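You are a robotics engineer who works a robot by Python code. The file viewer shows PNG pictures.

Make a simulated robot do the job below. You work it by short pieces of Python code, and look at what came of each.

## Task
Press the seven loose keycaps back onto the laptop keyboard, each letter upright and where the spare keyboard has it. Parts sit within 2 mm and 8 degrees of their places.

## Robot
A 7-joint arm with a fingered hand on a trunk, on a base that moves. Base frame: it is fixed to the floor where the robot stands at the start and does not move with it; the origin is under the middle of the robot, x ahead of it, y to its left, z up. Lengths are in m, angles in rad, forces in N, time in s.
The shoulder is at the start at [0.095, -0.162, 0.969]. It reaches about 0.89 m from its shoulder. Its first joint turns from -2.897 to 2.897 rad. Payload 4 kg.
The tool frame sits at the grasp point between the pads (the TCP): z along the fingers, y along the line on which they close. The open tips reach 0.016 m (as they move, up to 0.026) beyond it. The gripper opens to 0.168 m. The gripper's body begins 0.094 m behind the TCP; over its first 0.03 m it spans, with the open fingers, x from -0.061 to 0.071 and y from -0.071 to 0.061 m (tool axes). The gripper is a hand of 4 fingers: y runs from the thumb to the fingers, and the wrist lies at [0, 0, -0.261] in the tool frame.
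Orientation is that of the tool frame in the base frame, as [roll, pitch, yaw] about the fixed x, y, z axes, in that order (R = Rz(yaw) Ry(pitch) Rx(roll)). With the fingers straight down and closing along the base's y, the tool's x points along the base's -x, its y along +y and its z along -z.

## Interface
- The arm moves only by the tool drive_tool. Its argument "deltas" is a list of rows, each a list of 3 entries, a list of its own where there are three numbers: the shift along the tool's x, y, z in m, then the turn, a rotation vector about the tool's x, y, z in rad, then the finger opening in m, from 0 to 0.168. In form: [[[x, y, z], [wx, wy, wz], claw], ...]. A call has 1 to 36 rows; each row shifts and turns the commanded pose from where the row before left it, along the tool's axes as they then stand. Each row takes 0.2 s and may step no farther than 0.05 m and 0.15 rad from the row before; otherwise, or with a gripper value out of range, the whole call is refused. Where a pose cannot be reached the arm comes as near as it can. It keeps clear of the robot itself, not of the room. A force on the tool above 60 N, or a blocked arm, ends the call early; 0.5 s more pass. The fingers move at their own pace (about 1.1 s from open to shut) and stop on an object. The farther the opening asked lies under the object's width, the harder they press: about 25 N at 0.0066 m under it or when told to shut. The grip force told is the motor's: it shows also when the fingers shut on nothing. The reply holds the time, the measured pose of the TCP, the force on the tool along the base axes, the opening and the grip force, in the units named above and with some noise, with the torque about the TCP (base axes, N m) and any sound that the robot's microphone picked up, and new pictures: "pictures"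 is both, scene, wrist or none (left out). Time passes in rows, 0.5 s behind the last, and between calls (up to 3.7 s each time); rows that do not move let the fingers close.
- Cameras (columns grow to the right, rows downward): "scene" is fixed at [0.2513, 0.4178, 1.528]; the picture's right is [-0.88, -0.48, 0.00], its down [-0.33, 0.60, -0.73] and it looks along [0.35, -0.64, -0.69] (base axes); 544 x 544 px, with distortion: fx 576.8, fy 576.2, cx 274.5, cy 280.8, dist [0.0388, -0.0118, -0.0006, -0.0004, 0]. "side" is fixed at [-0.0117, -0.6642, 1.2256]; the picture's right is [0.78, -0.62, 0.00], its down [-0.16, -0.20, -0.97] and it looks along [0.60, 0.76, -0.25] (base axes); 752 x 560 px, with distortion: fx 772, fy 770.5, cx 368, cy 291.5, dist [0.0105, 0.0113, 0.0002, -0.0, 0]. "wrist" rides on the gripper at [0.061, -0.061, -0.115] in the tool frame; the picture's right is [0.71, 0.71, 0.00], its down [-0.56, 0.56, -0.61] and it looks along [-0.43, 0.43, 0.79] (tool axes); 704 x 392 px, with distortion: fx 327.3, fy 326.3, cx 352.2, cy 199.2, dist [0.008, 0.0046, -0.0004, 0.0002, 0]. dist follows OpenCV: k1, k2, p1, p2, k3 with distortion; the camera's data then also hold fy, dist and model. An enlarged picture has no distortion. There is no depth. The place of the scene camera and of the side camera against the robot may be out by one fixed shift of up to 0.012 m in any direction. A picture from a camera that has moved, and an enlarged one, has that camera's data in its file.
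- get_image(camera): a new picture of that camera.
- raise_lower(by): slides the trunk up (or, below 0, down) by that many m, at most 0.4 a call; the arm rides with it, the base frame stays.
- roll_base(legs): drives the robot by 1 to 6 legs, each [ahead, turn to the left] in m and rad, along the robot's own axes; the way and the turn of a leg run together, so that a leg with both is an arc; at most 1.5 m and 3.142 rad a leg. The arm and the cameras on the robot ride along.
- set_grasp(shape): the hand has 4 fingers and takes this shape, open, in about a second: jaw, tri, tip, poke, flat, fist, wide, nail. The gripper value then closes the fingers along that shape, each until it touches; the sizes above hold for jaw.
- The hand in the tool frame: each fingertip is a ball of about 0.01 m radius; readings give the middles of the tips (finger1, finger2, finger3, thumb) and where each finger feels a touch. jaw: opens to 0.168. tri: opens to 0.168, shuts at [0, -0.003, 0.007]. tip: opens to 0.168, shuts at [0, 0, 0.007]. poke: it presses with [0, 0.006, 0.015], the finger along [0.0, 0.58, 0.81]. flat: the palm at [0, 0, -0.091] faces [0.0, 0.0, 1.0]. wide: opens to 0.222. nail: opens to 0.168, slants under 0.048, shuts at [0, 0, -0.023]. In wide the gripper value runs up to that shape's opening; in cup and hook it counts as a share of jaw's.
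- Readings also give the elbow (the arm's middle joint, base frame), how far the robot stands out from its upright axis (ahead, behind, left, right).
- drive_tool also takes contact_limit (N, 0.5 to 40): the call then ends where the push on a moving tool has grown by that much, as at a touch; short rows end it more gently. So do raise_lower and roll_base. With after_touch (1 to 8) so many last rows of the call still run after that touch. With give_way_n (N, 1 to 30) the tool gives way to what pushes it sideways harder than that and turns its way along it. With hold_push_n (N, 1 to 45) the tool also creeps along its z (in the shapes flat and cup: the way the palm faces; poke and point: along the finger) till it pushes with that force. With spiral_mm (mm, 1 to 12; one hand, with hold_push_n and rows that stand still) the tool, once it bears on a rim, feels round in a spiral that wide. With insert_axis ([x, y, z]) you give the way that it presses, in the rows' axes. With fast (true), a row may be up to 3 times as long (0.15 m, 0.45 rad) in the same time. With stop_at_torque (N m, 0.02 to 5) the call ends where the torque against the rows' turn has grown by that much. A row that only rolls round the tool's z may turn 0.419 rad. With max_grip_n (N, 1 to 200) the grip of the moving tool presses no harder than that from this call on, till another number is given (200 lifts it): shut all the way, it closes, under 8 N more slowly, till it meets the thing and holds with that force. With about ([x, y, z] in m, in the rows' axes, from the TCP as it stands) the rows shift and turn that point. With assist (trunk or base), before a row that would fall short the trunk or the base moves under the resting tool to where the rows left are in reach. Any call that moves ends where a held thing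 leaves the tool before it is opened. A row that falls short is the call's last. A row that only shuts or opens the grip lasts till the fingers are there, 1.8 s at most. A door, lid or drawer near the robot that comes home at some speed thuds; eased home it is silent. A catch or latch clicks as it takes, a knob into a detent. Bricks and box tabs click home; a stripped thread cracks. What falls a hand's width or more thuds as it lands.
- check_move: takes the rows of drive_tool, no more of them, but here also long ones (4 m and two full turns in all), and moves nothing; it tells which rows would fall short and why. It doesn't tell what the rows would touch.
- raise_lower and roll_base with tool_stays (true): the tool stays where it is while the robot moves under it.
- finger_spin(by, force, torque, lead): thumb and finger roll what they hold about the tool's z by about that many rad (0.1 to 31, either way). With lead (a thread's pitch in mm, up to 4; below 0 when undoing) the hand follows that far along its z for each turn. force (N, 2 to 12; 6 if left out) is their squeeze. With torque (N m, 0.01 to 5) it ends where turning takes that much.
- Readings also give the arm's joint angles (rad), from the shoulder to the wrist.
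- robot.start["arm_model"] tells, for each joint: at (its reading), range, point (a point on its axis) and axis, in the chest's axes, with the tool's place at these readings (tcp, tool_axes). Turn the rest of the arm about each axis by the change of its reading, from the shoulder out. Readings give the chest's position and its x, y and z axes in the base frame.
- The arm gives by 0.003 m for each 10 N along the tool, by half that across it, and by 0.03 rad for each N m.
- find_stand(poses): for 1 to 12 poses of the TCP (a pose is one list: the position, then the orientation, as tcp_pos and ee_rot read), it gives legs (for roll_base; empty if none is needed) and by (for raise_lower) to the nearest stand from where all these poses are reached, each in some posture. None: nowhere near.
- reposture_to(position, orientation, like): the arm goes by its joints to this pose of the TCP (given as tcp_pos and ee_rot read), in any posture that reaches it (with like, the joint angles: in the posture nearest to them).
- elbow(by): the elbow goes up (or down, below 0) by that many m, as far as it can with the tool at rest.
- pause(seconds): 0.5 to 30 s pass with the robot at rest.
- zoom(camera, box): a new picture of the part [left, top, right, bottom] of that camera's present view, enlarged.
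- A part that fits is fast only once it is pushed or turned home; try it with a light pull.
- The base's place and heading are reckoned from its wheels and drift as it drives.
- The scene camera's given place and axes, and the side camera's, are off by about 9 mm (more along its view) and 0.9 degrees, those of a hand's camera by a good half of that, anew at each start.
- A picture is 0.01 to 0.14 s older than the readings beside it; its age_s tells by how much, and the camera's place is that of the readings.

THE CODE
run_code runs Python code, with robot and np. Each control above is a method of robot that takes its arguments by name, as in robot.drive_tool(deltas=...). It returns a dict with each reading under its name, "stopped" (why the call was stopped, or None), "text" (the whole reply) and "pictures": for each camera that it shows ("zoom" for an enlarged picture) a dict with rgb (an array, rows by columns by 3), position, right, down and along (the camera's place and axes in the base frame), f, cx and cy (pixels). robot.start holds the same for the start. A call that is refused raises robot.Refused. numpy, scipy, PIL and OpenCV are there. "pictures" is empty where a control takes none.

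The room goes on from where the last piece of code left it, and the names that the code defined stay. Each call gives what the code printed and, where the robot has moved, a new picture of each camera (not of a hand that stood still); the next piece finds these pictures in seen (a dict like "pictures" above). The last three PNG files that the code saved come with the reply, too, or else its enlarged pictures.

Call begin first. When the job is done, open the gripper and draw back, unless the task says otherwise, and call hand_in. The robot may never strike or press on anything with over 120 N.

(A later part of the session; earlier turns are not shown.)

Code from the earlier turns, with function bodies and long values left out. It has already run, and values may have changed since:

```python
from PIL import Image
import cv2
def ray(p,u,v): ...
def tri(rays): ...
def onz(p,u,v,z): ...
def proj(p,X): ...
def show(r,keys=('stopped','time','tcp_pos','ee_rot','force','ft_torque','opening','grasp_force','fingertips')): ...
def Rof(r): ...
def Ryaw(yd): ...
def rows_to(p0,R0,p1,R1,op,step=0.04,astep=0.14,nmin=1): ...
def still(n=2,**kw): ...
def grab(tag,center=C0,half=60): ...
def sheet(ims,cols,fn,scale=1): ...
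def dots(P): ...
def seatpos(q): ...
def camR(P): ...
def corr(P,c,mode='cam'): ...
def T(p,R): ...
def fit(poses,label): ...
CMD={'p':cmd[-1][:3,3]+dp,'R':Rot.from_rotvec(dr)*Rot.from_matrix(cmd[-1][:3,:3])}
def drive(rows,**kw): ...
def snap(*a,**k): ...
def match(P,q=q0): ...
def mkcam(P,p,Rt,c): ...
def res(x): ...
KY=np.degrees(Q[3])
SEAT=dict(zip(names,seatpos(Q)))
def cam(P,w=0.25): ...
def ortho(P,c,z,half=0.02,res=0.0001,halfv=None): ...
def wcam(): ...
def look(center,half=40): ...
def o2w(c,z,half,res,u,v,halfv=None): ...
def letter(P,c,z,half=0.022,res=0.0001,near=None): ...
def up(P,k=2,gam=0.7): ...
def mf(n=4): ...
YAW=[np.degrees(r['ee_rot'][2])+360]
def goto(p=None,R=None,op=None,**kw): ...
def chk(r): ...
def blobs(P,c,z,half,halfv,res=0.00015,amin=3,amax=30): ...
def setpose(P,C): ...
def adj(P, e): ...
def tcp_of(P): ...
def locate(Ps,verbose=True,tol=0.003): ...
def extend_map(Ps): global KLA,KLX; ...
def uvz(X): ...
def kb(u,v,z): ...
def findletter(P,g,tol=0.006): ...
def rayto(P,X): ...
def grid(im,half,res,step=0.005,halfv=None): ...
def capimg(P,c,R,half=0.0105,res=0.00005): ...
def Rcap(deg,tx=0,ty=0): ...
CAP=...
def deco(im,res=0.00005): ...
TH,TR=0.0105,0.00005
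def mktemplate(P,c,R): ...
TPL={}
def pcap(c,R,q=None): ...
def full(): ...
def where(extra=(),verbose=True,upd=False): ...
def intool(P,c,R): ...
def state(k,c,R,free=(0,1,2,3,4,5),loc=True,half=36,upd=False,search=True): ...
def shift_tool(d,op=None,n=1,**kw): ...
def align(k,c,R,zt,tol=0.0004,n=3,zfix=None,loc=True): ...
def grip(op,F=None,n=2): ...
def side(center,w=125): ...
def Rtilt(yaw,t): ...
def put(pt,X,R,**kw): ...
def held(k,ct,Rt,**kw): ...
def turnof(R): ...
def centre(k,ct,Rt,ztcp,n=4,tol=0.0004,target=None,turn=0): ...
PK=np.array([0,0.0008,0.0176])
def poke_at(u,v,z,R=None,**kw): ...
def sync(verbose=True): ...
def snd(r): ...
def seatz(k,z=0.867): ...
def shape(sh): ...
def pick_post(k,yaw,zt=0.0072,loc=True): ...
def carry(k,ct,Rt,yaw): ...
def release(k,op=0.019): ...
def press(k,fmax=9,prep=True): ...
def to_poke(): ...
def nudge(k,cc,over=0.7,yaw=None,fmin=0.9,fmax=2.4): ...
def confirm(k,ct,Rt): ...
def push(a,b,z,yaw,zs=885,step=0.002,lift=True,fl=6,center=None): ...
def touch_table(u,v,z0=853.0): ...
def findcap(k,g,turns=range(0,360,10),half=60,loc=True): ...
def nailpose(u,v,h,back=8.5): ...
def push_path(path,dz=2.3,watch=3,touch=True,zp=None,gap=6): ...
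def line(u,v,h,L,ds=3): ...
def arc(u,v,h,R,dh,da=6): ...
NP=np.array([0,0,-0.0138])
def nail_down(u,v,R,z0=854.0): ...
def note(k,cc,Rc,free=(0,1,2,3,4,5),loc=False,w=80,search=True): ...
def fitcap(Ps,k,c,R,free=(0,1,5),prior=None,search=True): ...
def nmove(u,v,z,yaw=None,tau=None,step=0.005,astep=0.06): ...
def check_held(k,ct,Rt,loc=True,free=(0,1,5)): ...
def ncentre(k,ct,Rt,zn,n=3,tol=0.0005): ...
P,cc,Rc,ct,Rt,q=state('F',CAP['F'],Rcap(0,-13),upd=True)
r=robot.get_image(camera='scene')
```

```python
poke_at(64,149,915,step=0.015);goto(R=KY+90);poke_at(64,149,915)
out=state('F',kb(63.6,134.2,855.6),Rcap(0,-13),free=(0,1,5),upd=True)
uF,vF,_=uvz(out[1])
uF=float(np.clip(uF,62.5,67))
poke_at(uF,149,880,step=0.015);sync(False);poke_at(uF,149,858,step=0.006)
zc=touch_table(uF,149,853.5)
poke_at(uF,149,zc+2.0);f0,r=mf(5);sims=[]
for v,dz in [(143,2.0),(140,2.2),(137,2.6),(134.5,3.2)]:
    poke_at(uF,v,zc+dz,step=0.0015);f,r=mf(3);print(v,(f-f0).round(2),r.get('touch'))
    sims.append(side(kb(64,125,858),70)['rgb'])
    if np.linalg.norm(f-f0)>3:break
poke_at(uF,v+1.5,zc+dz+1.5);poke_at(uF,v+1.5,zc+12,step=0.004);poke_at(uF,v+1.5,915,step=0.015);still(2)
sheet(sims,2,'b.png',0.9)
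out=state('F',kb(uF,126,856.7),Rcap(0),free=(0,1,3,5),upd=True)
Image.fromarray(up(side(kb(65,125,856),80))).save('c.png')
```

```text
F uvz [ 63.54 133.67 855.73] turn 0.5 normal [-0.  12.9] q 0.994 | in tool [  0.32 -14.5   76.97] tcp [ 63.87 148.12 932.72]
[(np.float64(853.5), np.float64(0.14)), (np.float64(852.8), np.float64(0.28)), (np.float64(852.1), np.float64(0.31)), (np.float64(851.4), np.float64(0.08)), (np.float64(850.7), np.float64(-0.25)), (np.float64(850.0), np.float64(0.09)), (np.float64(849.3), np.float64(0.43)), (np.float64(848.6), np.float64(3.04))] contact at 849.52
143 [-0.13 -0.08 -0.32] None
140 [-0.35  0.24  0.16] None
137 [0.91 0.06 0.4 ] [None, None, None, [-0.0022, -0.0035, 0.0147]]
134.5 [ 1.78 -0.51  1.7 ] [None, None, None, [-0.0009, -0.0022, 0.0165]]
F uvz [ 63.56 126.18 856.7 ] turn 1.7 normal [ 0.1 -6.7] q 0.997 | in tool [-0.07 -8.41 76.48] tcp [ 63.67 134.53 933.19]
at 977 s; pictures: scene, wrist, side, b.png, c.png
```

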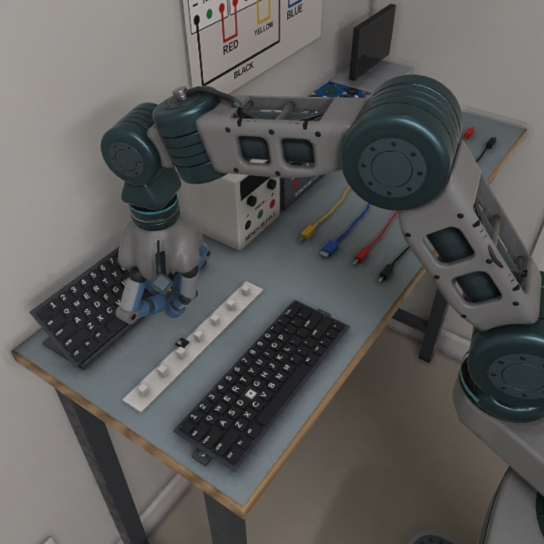

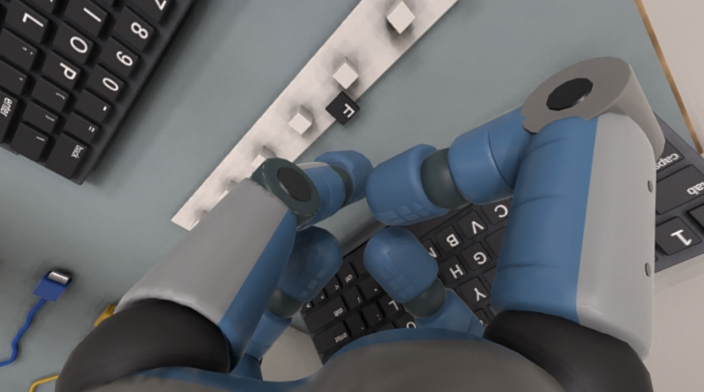

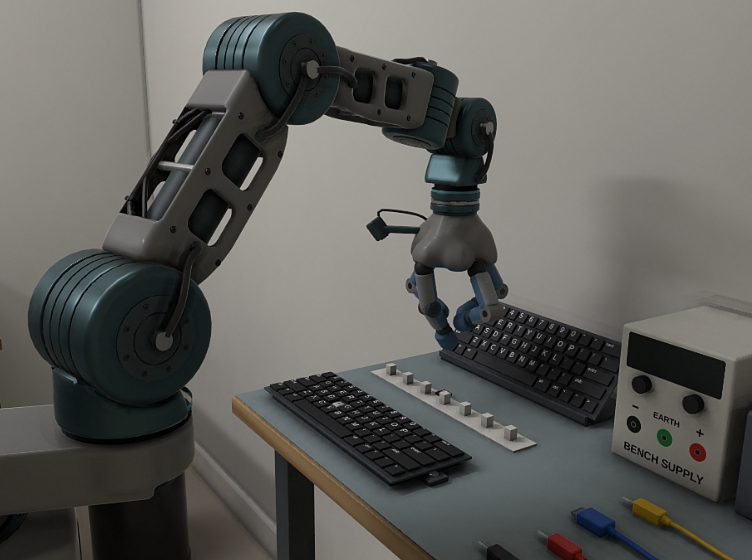

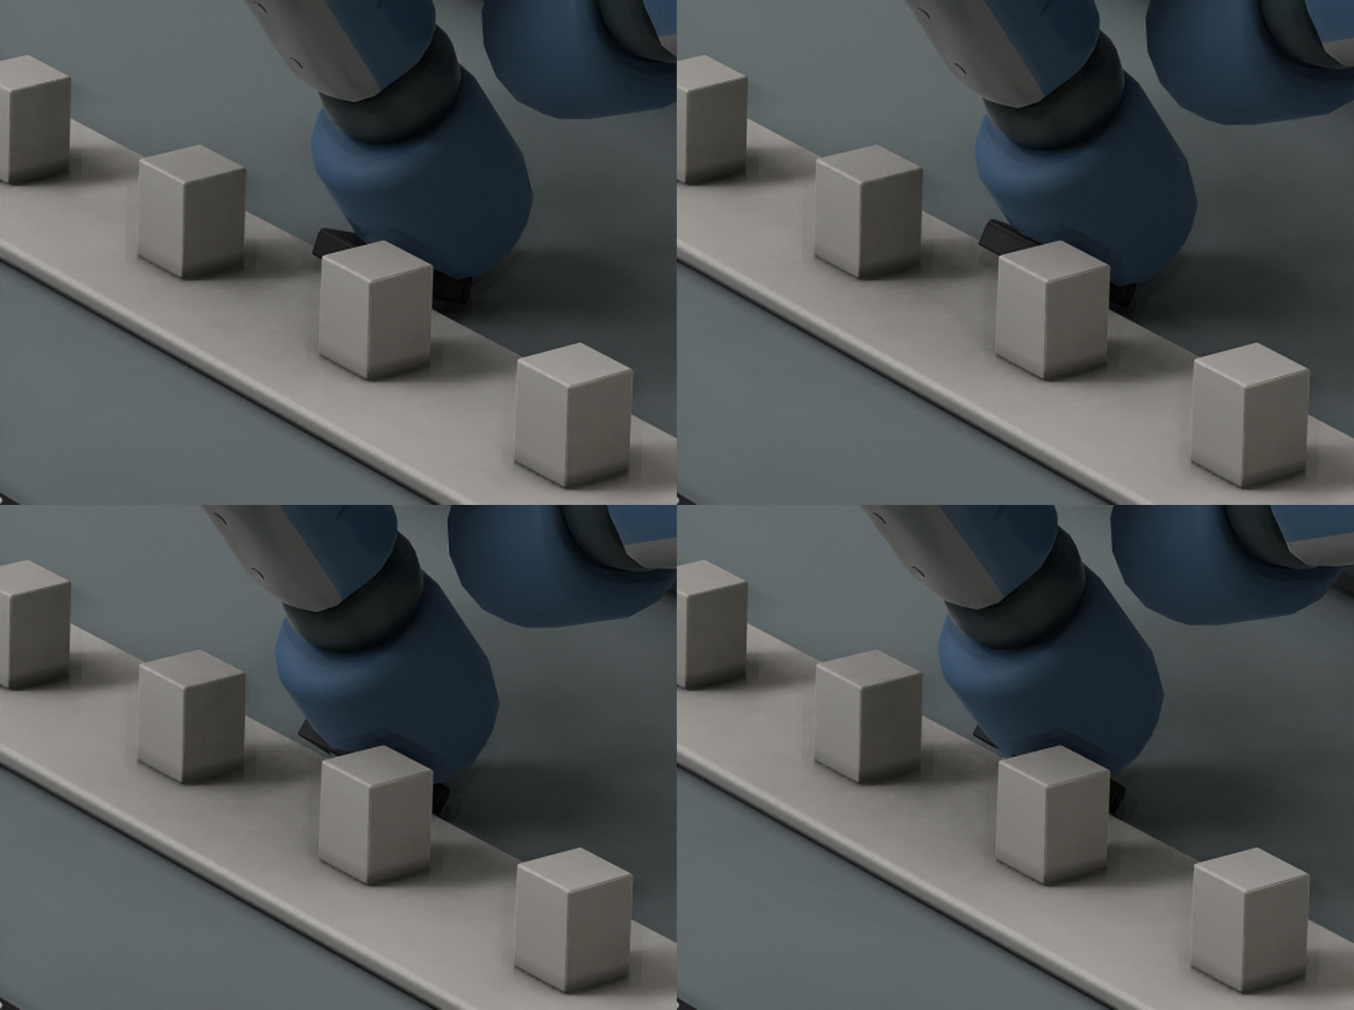

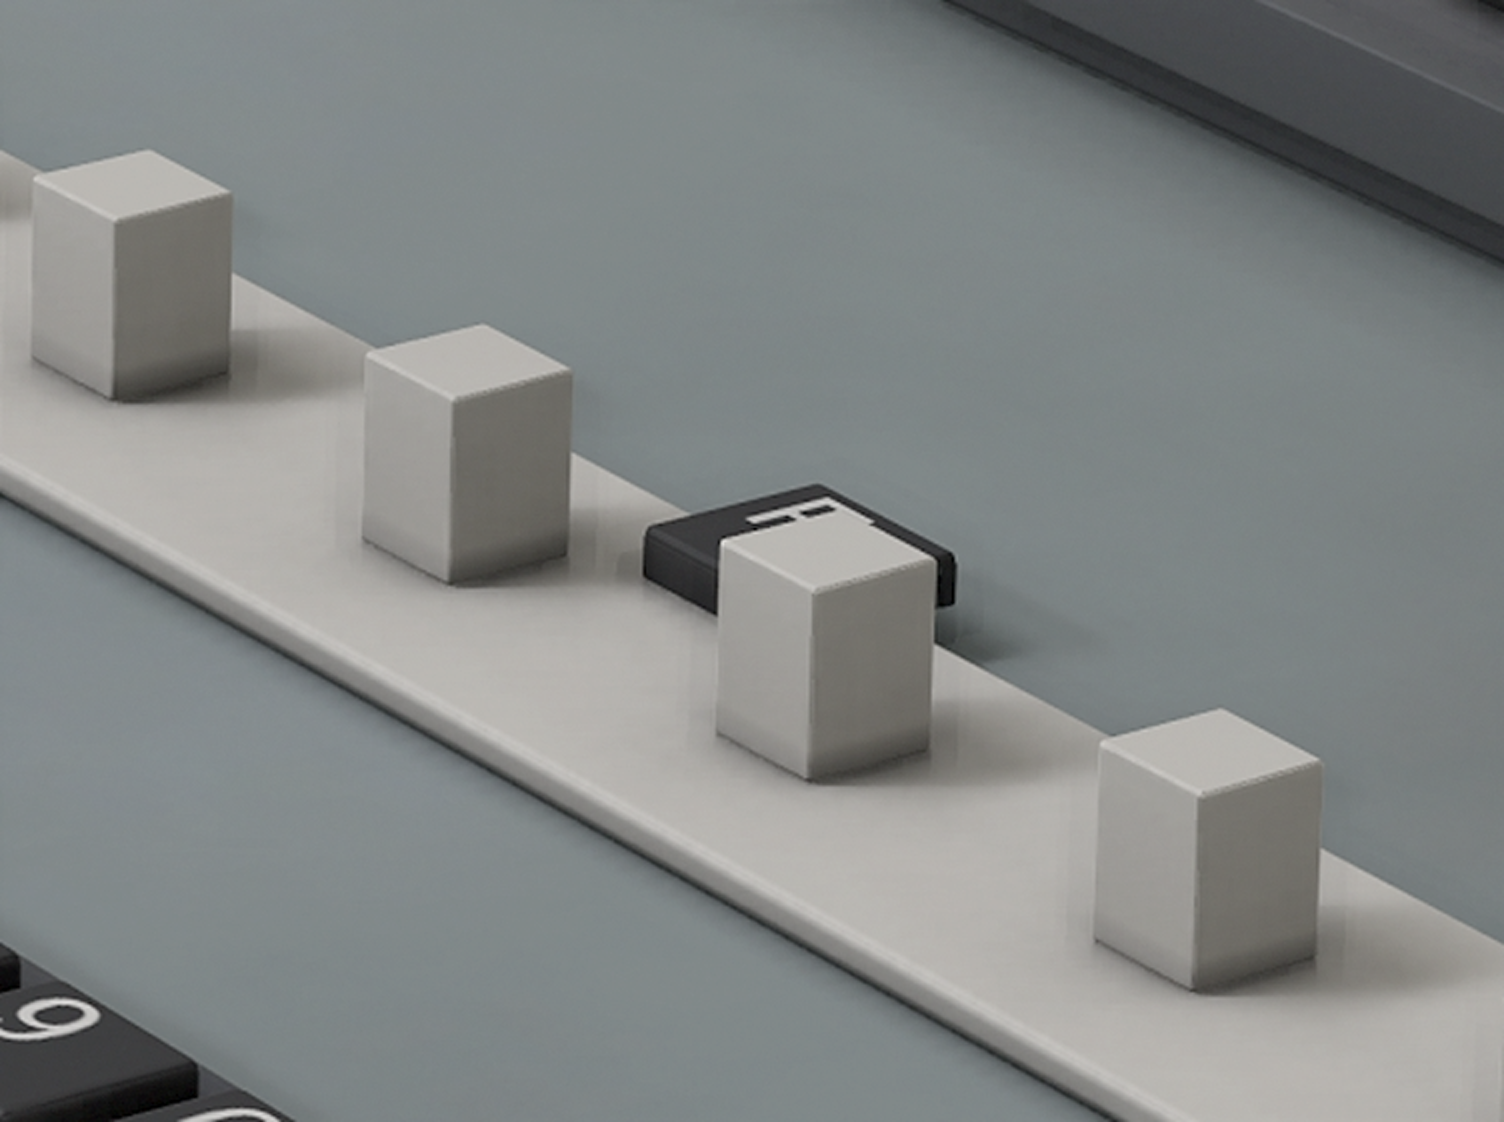

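```python
P,cc,Rc,ct,Rt,q=state('F',kb(63.56,126.18,856.7),Rcap(1.7),free=(0,1,5),upd=True)
imgF=capimg(P,cc,Rc);Image.fromarray(imgF.astype(np.uint8)).resize((900,900)).save('a.png')
TF_old=TPL['F'].copy();PF=(P,cc,Rc)
uF=65.0
poke_at(uF,138,880,step=0.015);sync(False);poke_at(uF,138,860,step=0.006);poke_at(uF,138,zc+5.3,step=0.003)
f0,r=mf(5);sims=[]
for v in [131,124,117,110,103,97,91.5]:
    poke_at(uF,v,zc+5.3,step=0.002);f,r=mf(3);print(v,(f-f0).round(2),r.get('touch'))
    sims.append(side(kb(64,105,858),80)['rgb'])
    if np.linalg.norm(f-f0)>3:break
poke_at(uF,v+1.5,zc+7);poke_at(uF,v+1.5,zc+14,step=0.004);poke_at(uF,v+1.5,915,step=0.015);still(2)
sheet(sims,3,'b.png',0.6)
out=state('F',kb(63.6,83,853.6),Rcap(0),free=(0,1,5),upd=True)
Image.fromarray(up(side(kb(65,90,856),80))).save('c.png')
```

```text
F uvz [ 63.57 126.29 856.7 ] turn 0.5 normal [0. 0.] q 0.979 | in tool [-0.13 -8.31 76.61] tcp [ 63.65 134.49 933.32]
131 [0.45 0.3  0.68] [None, None, None, [-0.0013, -0.0025, 0.015]]
124 [0.48 0.23 0.09] None
117 [0.1  0.25 0.23] None
110 [ 0.07 -0.07  0.93] [None, None, None, [0.0002, -0.0026, 0.016]]
103 [ 0.35 -0.29  0.41] [None, None, None, [-0.0007, -0.0039, 0.0161]]
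97 [0.22 0.2  0.16] None
91.5 [0.14 0.42 0.09] None
F uvz [ 64.32  83.11 853.6 ] turn -0.0 normal [0. 0.] q 0.978 | in tool [  0.16 -10.33  79.01] tcp [ 64.85  93.38 932.62]
at 997 s; pictures: scene, wrist, side, a.png, b.png, c.png
```

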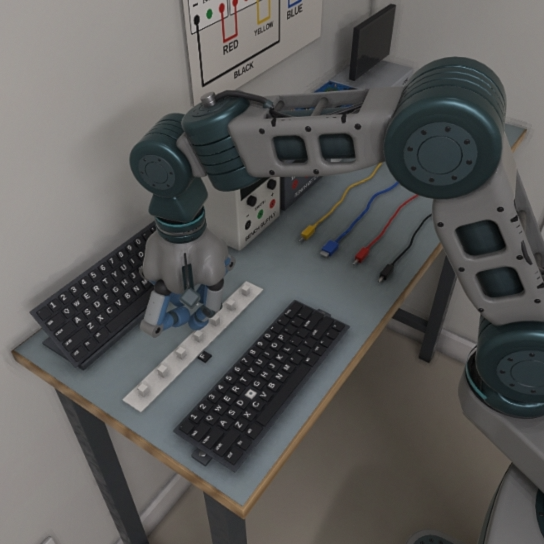

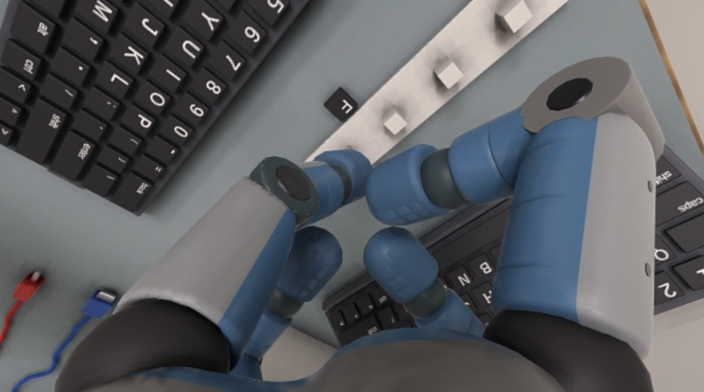

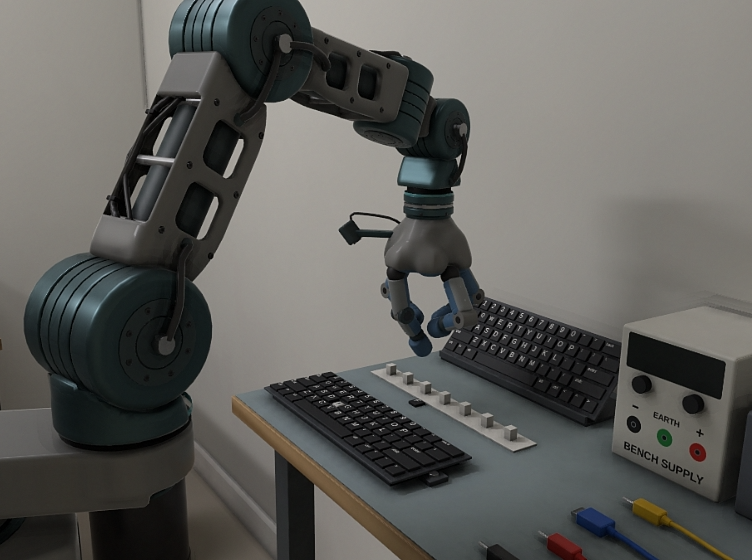

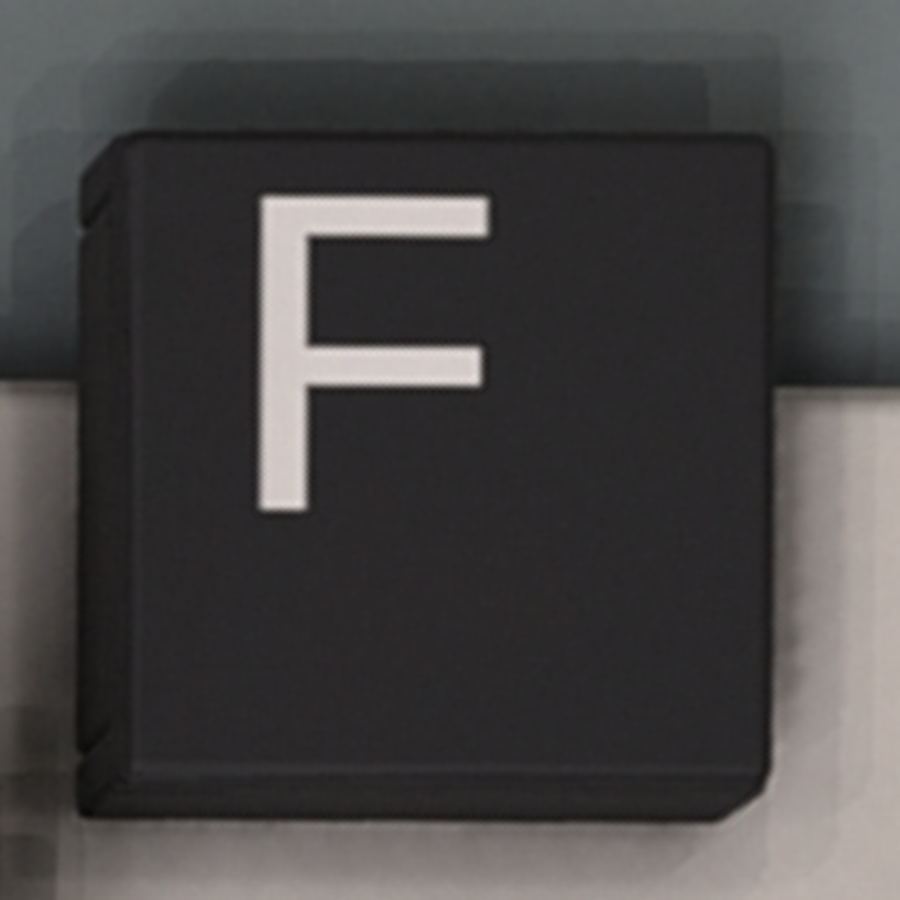

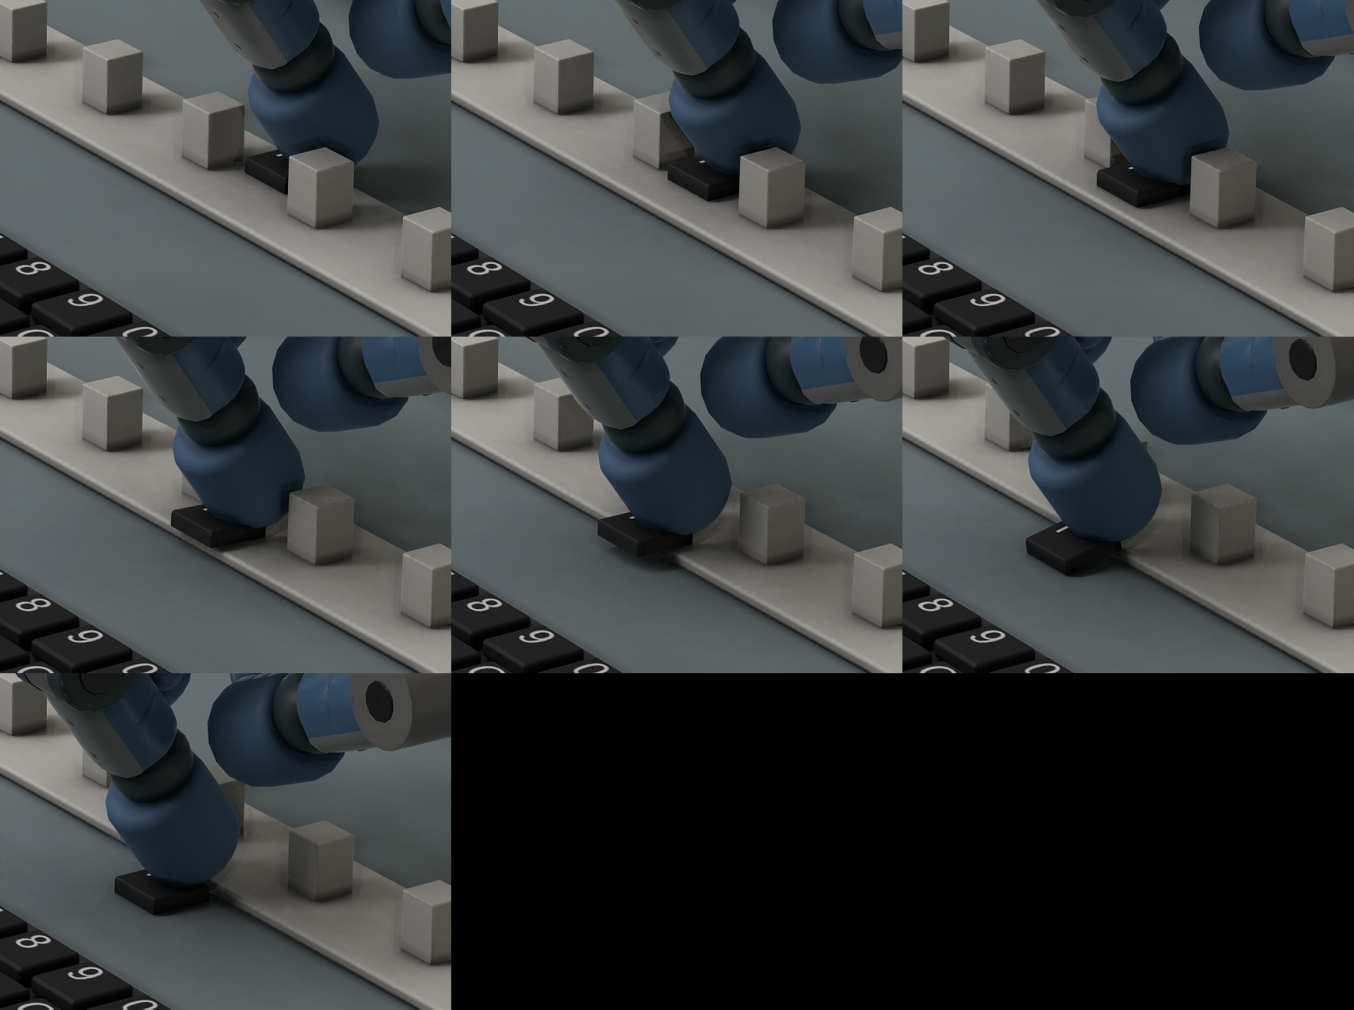

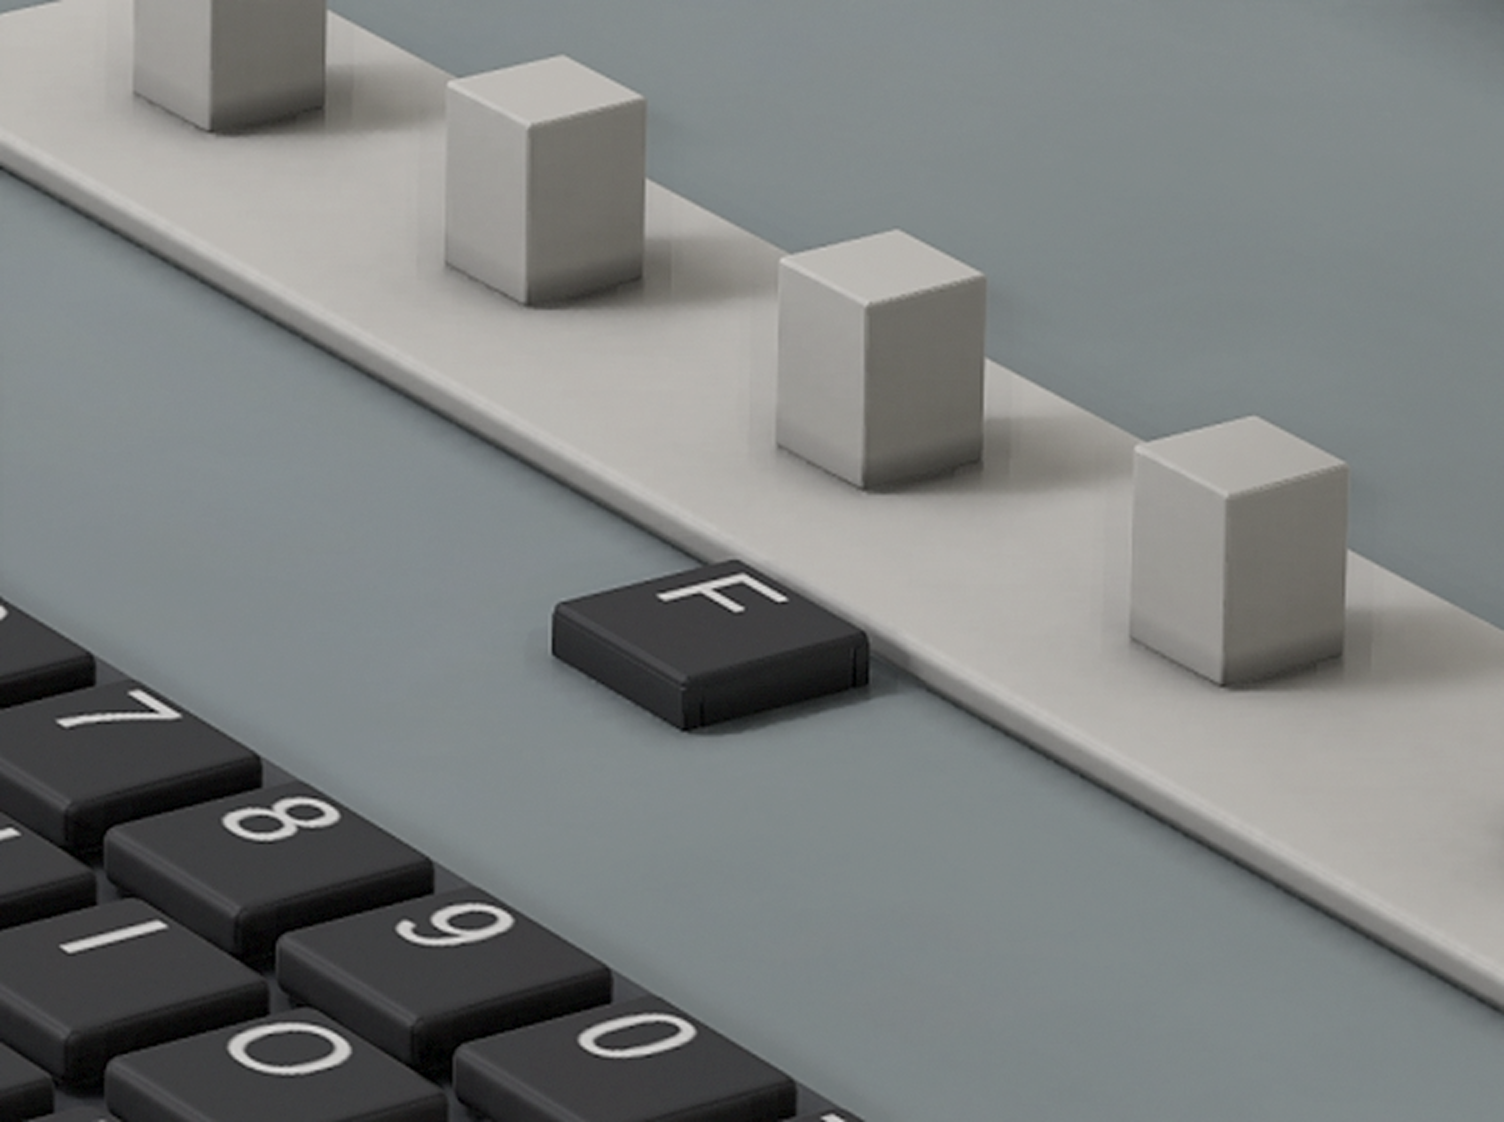

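```python
t_,off=mktemplate(*PF);print(off)
n=t_.shape[0];sh=(-(-0.0021-off[0]*1e-3)/TR,(0.00235-off[1]*1e-3)/TR)
TPL['F']=cv2.warpAffine(t_,np.array([[1,0,sh[0]],[0,1,sh[1]]]),(n,n))
P,cc,Rc,ct,Rt,q=state('F',kb(64.3,83.1,853.6),Rcap(0),free=(0,1,5),upd=True)
u0,v0,_=uvz(cc)
g=push_path(line(u0,v0,0,95),watch=3)
P,cc,Rc,ct,Rt,q=findcap('F',g)
```

```text
[-1.775  2.275]
F uvz [ 64.32  83.11 853.6 ] turn -0.0 normal [0. 0.] q 0.999 | in tool [  0.15 -10.32  79.03] tcp [ 64.87  93.41 932.63]
[(np.float64(853.5), np.float64(-0.07)), (np.float64(852.8), np.float64(0.02)), (np.float64(852.1), np.float64(-0.1)), (np.float64(851.4), np.float64(0.33)), (np.float64(850.7), np.float64(-0.13)), (np.float64(850.0), np.float64(0.37)), (np.float64(849.3), np.float64(2.46))] contact at 850.05
(np.float64(97.0), np.float64(83.1), 0) [-0.41 -0.07  0.76] [0.0008, -0.0003, 0.0168]
(np.float64(129.6), np.float64(83.1), 0) [ 0.44 -0.19  1.44] [0.0003, 0.0004, 0.0156]
(np.float64(159.3), np.float64(83.1), 0) [-0.12 -0.05  0.25] None
F uvz [158.78  82.68 853.6 ] turn 0.1 normal [0. 0.] q 0.999 | in tool [-0.81 10.63 89.23] tcp [148.06  83.3  942.82]
at 1031 s; pictures: scene, wrist, side, b.png
```

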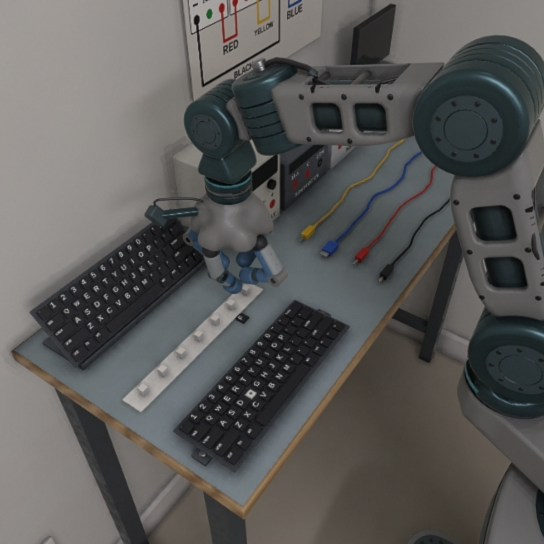

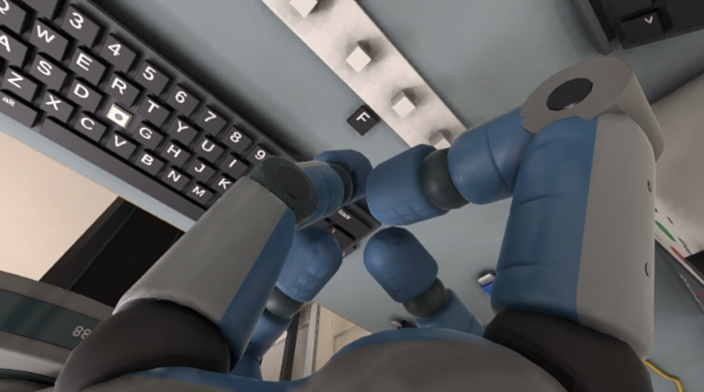

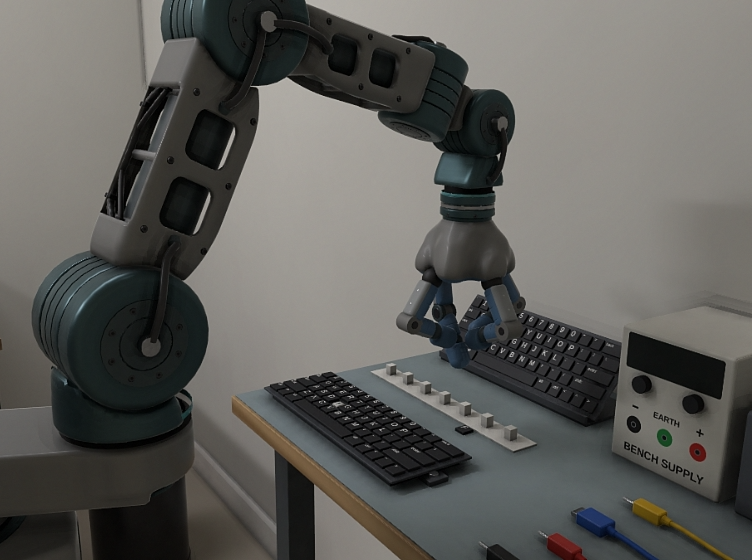

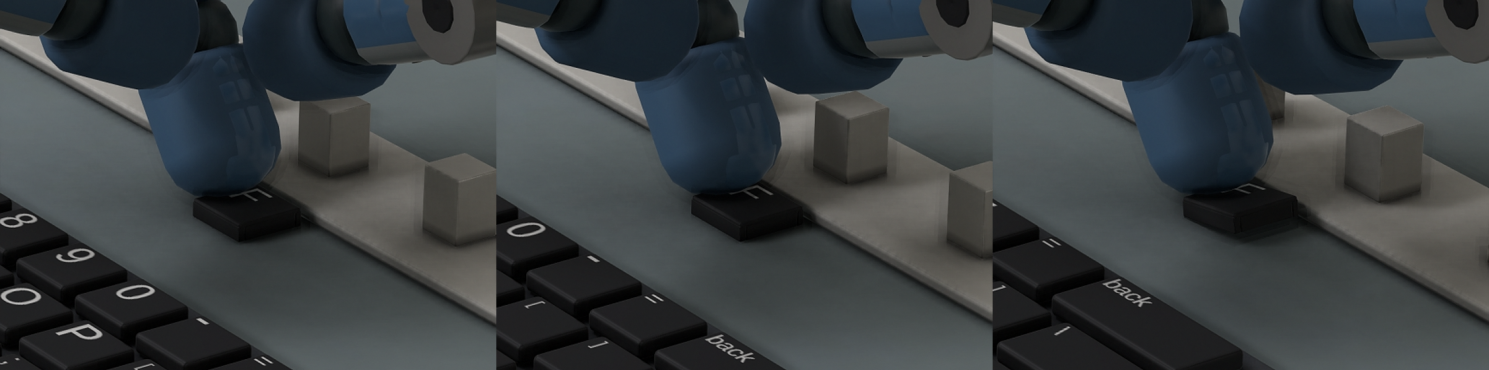

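```python
u0,v0,_=uvz(cc)
g=push_path(line(u0,v0,0,248-u0),watch=3)
P,cc,Rc,ct,Rt,q=findcap('F',g)
```

```text
[(np.float64(853.5), np.float64(0.09)), (np.float64(852.8), np.float64(0.04)), (np.float64(852.1), np.float64(0.0)), (np.float64(851.4), np.float64(0.04)), (np.float64(850.7), np.float64(0.05)), (np.float64(850.0), np.float64(0.83)), (np.float64(849.3), np.float64(3.52))] contact at 850.37
(np.float64(188.5), np.float64(82.7), 0) [ 0.2  -0.05  0.  ] None
(np.float64(218.3), np.float64(82.7), 0) [ 0.18  0.   -0.16] None
(np.float64(248.0), np.float64(82.7), 0) [ 0.2  -0.15 -0.18] None
F uvz [247.57  82.25 853.6 ] turn 0.1 normal [0. 0.] q 0.999 | in tool [-0.39 10.3  90.1 ] tcp [237.15  82.58 943.69]
at 1060 s; pictures: scene, wrist, side, b.png
```

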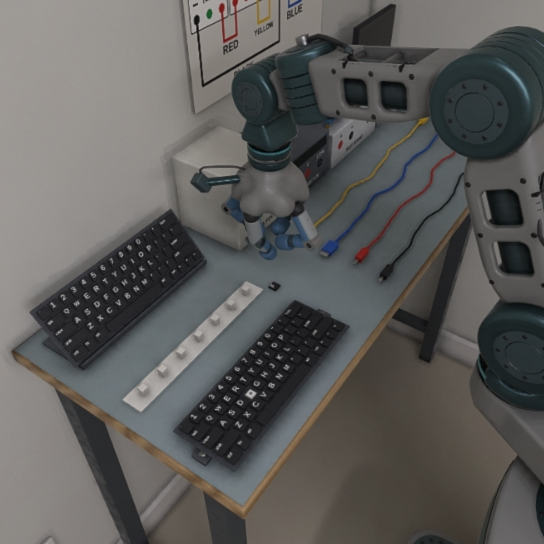

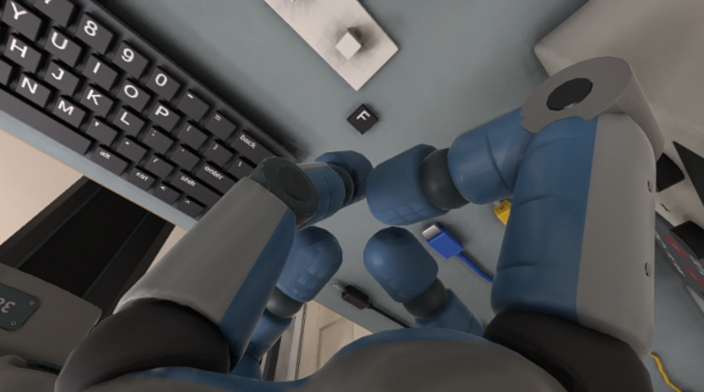

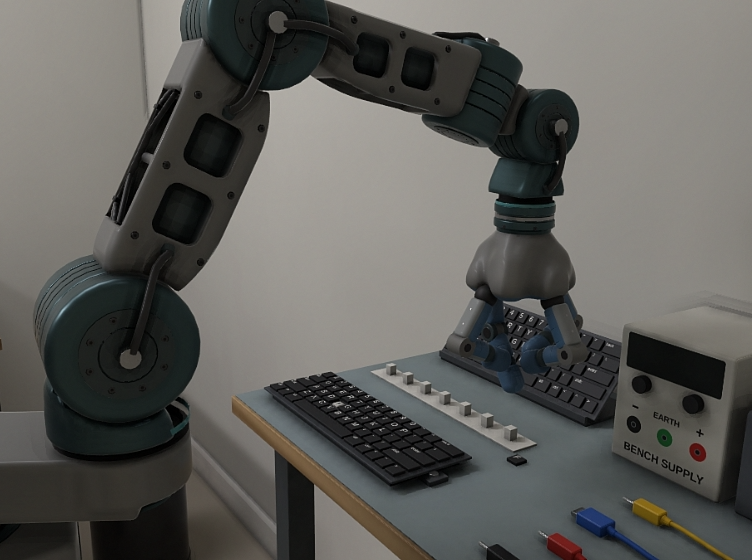

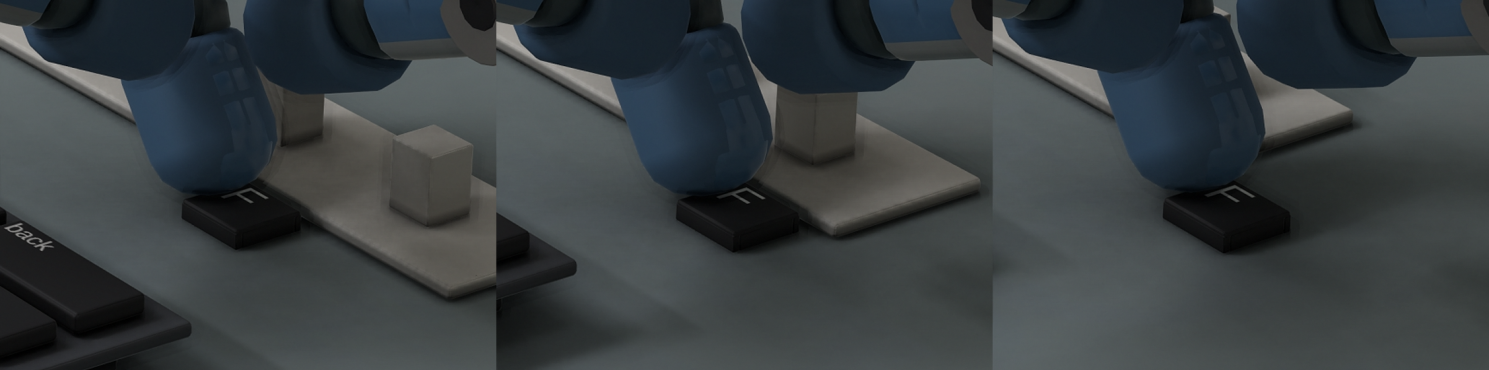

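```python
def spush(cc,h,L,yaw,gap=6,dz=2.3):
    u,v,_=uvz(cc);d=np.array([np.cos(np.radians(h)),np.sin(np.radians(h))]);c=np.array([u,v]);s_=c-d*(8.5+gap)
    poke_at(s_[0],s_[1],935);goto(R=yaw);poke_at(s_[0],s_[1],925);sync(False)
    poke_at(s_[0],s_[1],880,step=0.012);sync(False);poke_at(s_[0],s_[1],858,step=0.006)
    zp=touch_table(s_[0],s_[1],853.5)+dz
    poke_at(s_[0],s_[1],zp);f0,r=mf(4);sims=[]
    for l in np.linspace(0,L,4):
        n_=c+d*(l-8.5);poke_at(n_[0],n_[1],zp,step=0.002 if l==0 else 0.003);f,r=mf(3);print(n_.round(1),(f-f0).round(2),r.get('touch'))
        sims.append(side(kb(*(c+d*l),858),90)['rgb'])
        if np.linalg.norm(f-f0)>3:break
    e=n_-d*2;poke_at(e[0],e[1],zp+1.5);poke_at(e[0],e[1],zp+8,step=0.004);poke_at(e[0],e[1],925,step=0.015);still(2)
    sheet(sims,2,'b.png',0.66);return kb(*(c+d*l),853.6)
g=spush(cc,-90,30,KY+90)
P,cc,Rc,ct,Rt,q=findcap('F',g)
```

```text
[(np.float64(853.5), np.float64(-0.15)), (np.float64(852.8), np.float64(0.23)), (np.float64(852.1), np.float64(-0.04)), (np.float64(851.4), np.float64(0.04)), (np.float64(850.7), np.float64(1.43)), (np.float64(850.0), np.float64(2.98))] contact at 850.9
[247.6  90.8] [ 0.02 -0.23 -0.18] None
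[247.6  80.8] [ 0.09 -0.3  -0.31] None
[247.6  70.8] [ 0.08  0.15 -0.21] None
[247.6  60.8] [-0.12 -0.14 -0.06] None
F uvz [248.4  49.7 853.6] turn 0.3 normal [0. 0.] q 0.999 | in tool [ -0.94 -12.42  88.83] tcp [247.46  62.12 942.42]
at 1090 s; pictures: scene, wrist, side, b.png
```

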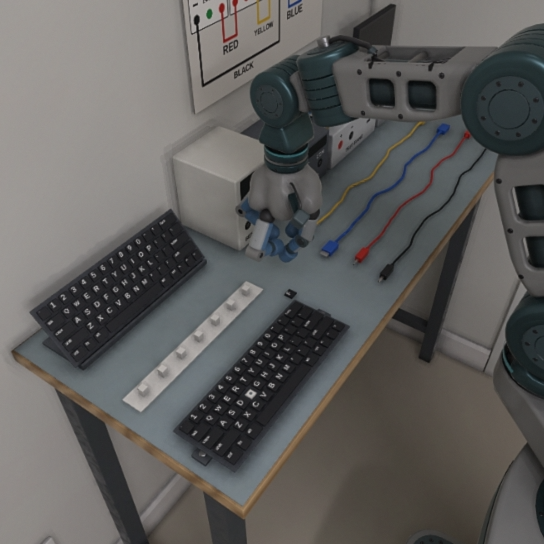

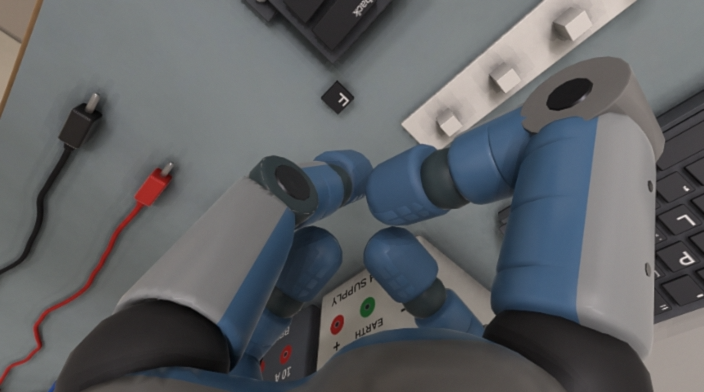

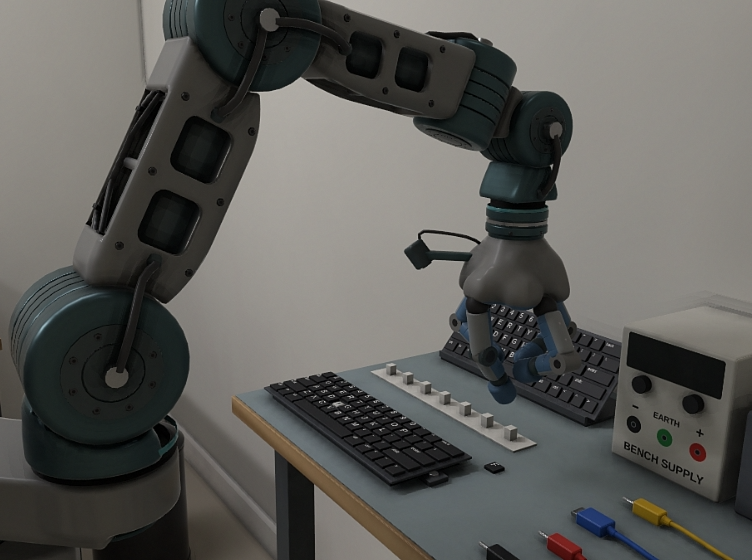

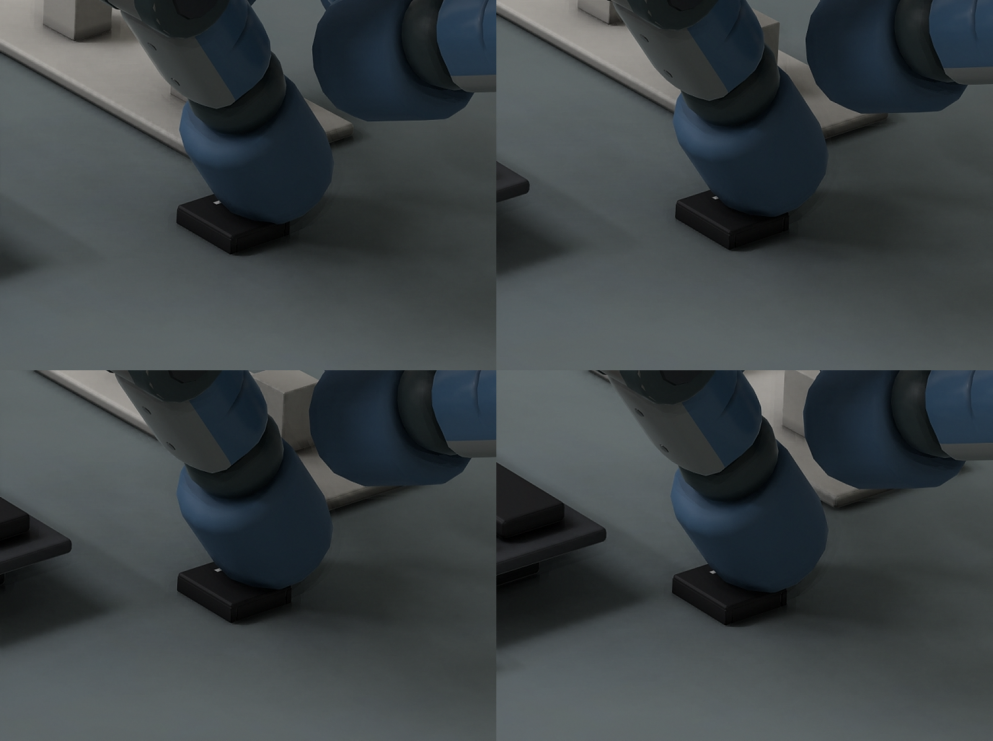

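```python
g=spush(cc,0,52,KY,gap=5)
P,cc,Rc,ct,Rt,q=findcap('F',g)
```

```text
[(np.float64(853.5), np.float64(-0.04)), (np.float64(852.8), np.float64(-0.06)), (np.float64(852.1), np.float64(-0.04)), (np.float64(851.4), np.float64(-0.07)), (np.float64(850.7), np.float64(0.18)), (np.float64(850.0), np.float64(0.36)), (np.float64(849.3), np.float64(2.71))] contact at 850.12
[239.9  49.7] [ 0.03  0.08 -0.29] None
[257.2  49.7] [-0.47 -0.15  0.07] None
[274.6  49.7] [-0.44 -0.02  0.07] None
[291.9  49.7] [-0.33 -0.12 -0.03] None
F uvz [301.13  49.07 853.6 ] turn 0.4 normal [0. 0.] q 0.999 | in tool [-0.14 12.2  89.18] tcp [288.93  49.22 942.78]
at 1122 s; pictures: scene, wrist, side, b.png
```

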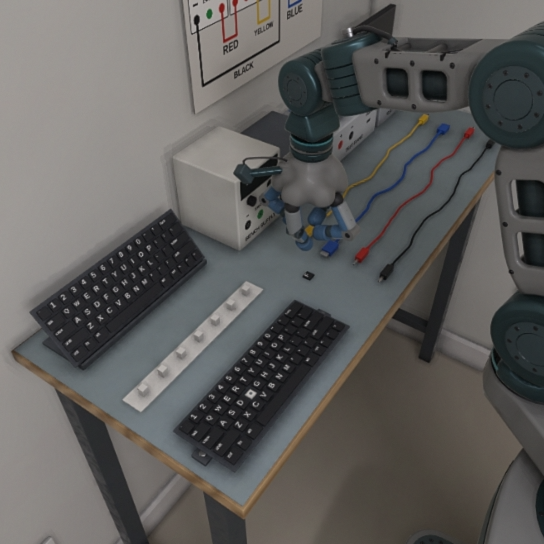

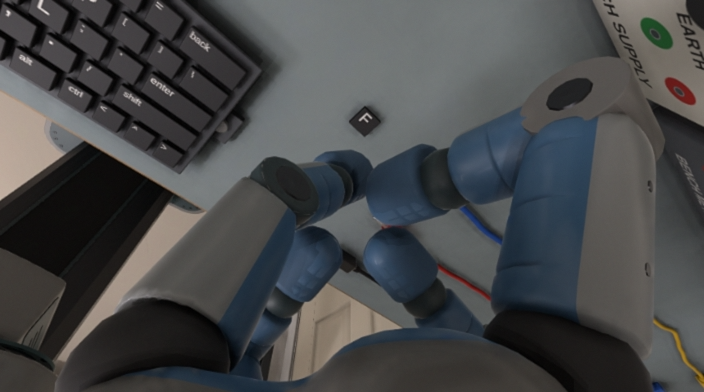

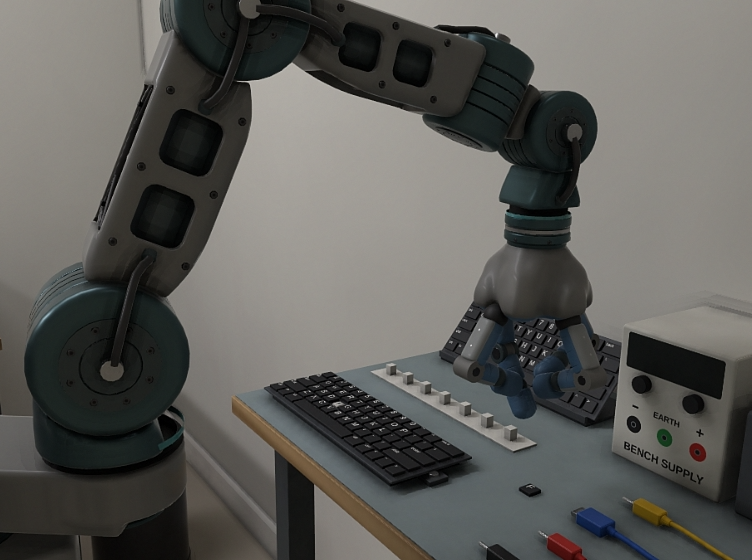

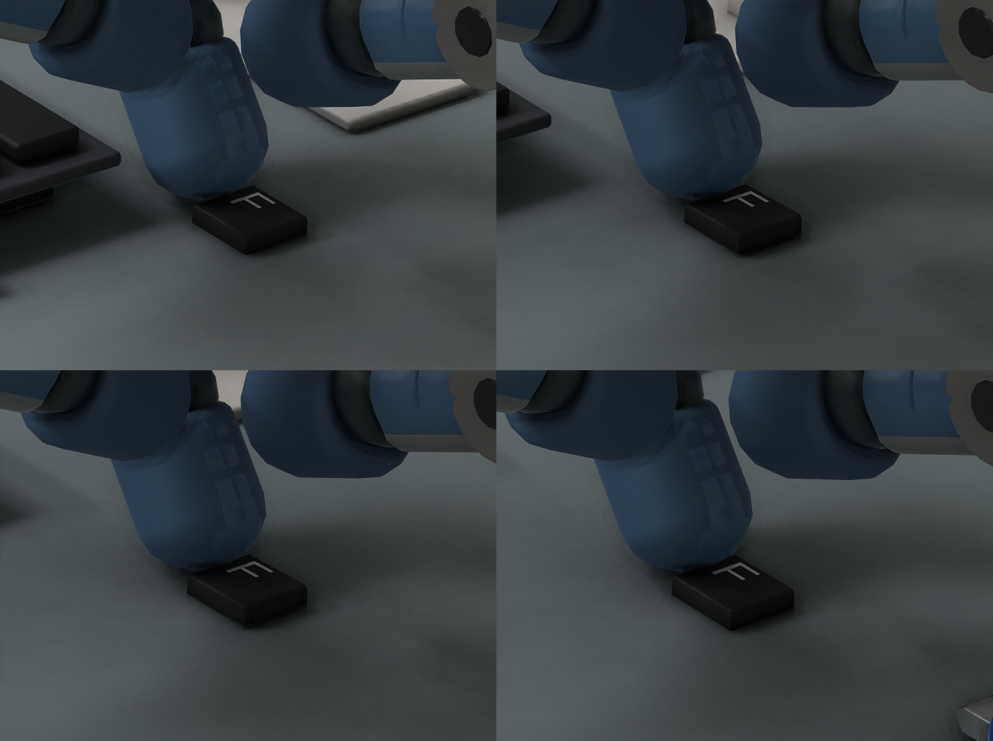

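```python
g=spush(cc,-90,70,KY+90,gap=5)
P,cc,Rc,ct,Rt,q=findcap('F',g)
```

```text
[(np.float64(853.5), np.float64(-0.07)), (np.float64(852.8), np.float64(0.07)), (np.float64(852.1), np.float64(-0.28)), (np.float64(851.4), np.float64(-0.16)), (np.float64(850.7), np.float64(0.3)), (np.float64(850.0), np.float64(2.77))] contact at 850.84
[301.1  57.6] [ 0.02  0.15 -0.39] None
[301.1  34.2] [0.14 0.15 0.01] None
[301.1  10.9] [ 0.08  0.11 -0.25] None
[301.1 -12.4] [0.26 0.32 0.17] None
F uvz [301.19 -24.01 853.6 ] turn 0.2 normal [0. 0.] q 0.999 | in tool [  0.02 -12.87  88.45] tcp [301.21 -11.13 942.05]
at 1153 s; pictures: scene, wrist, side, b.png
```

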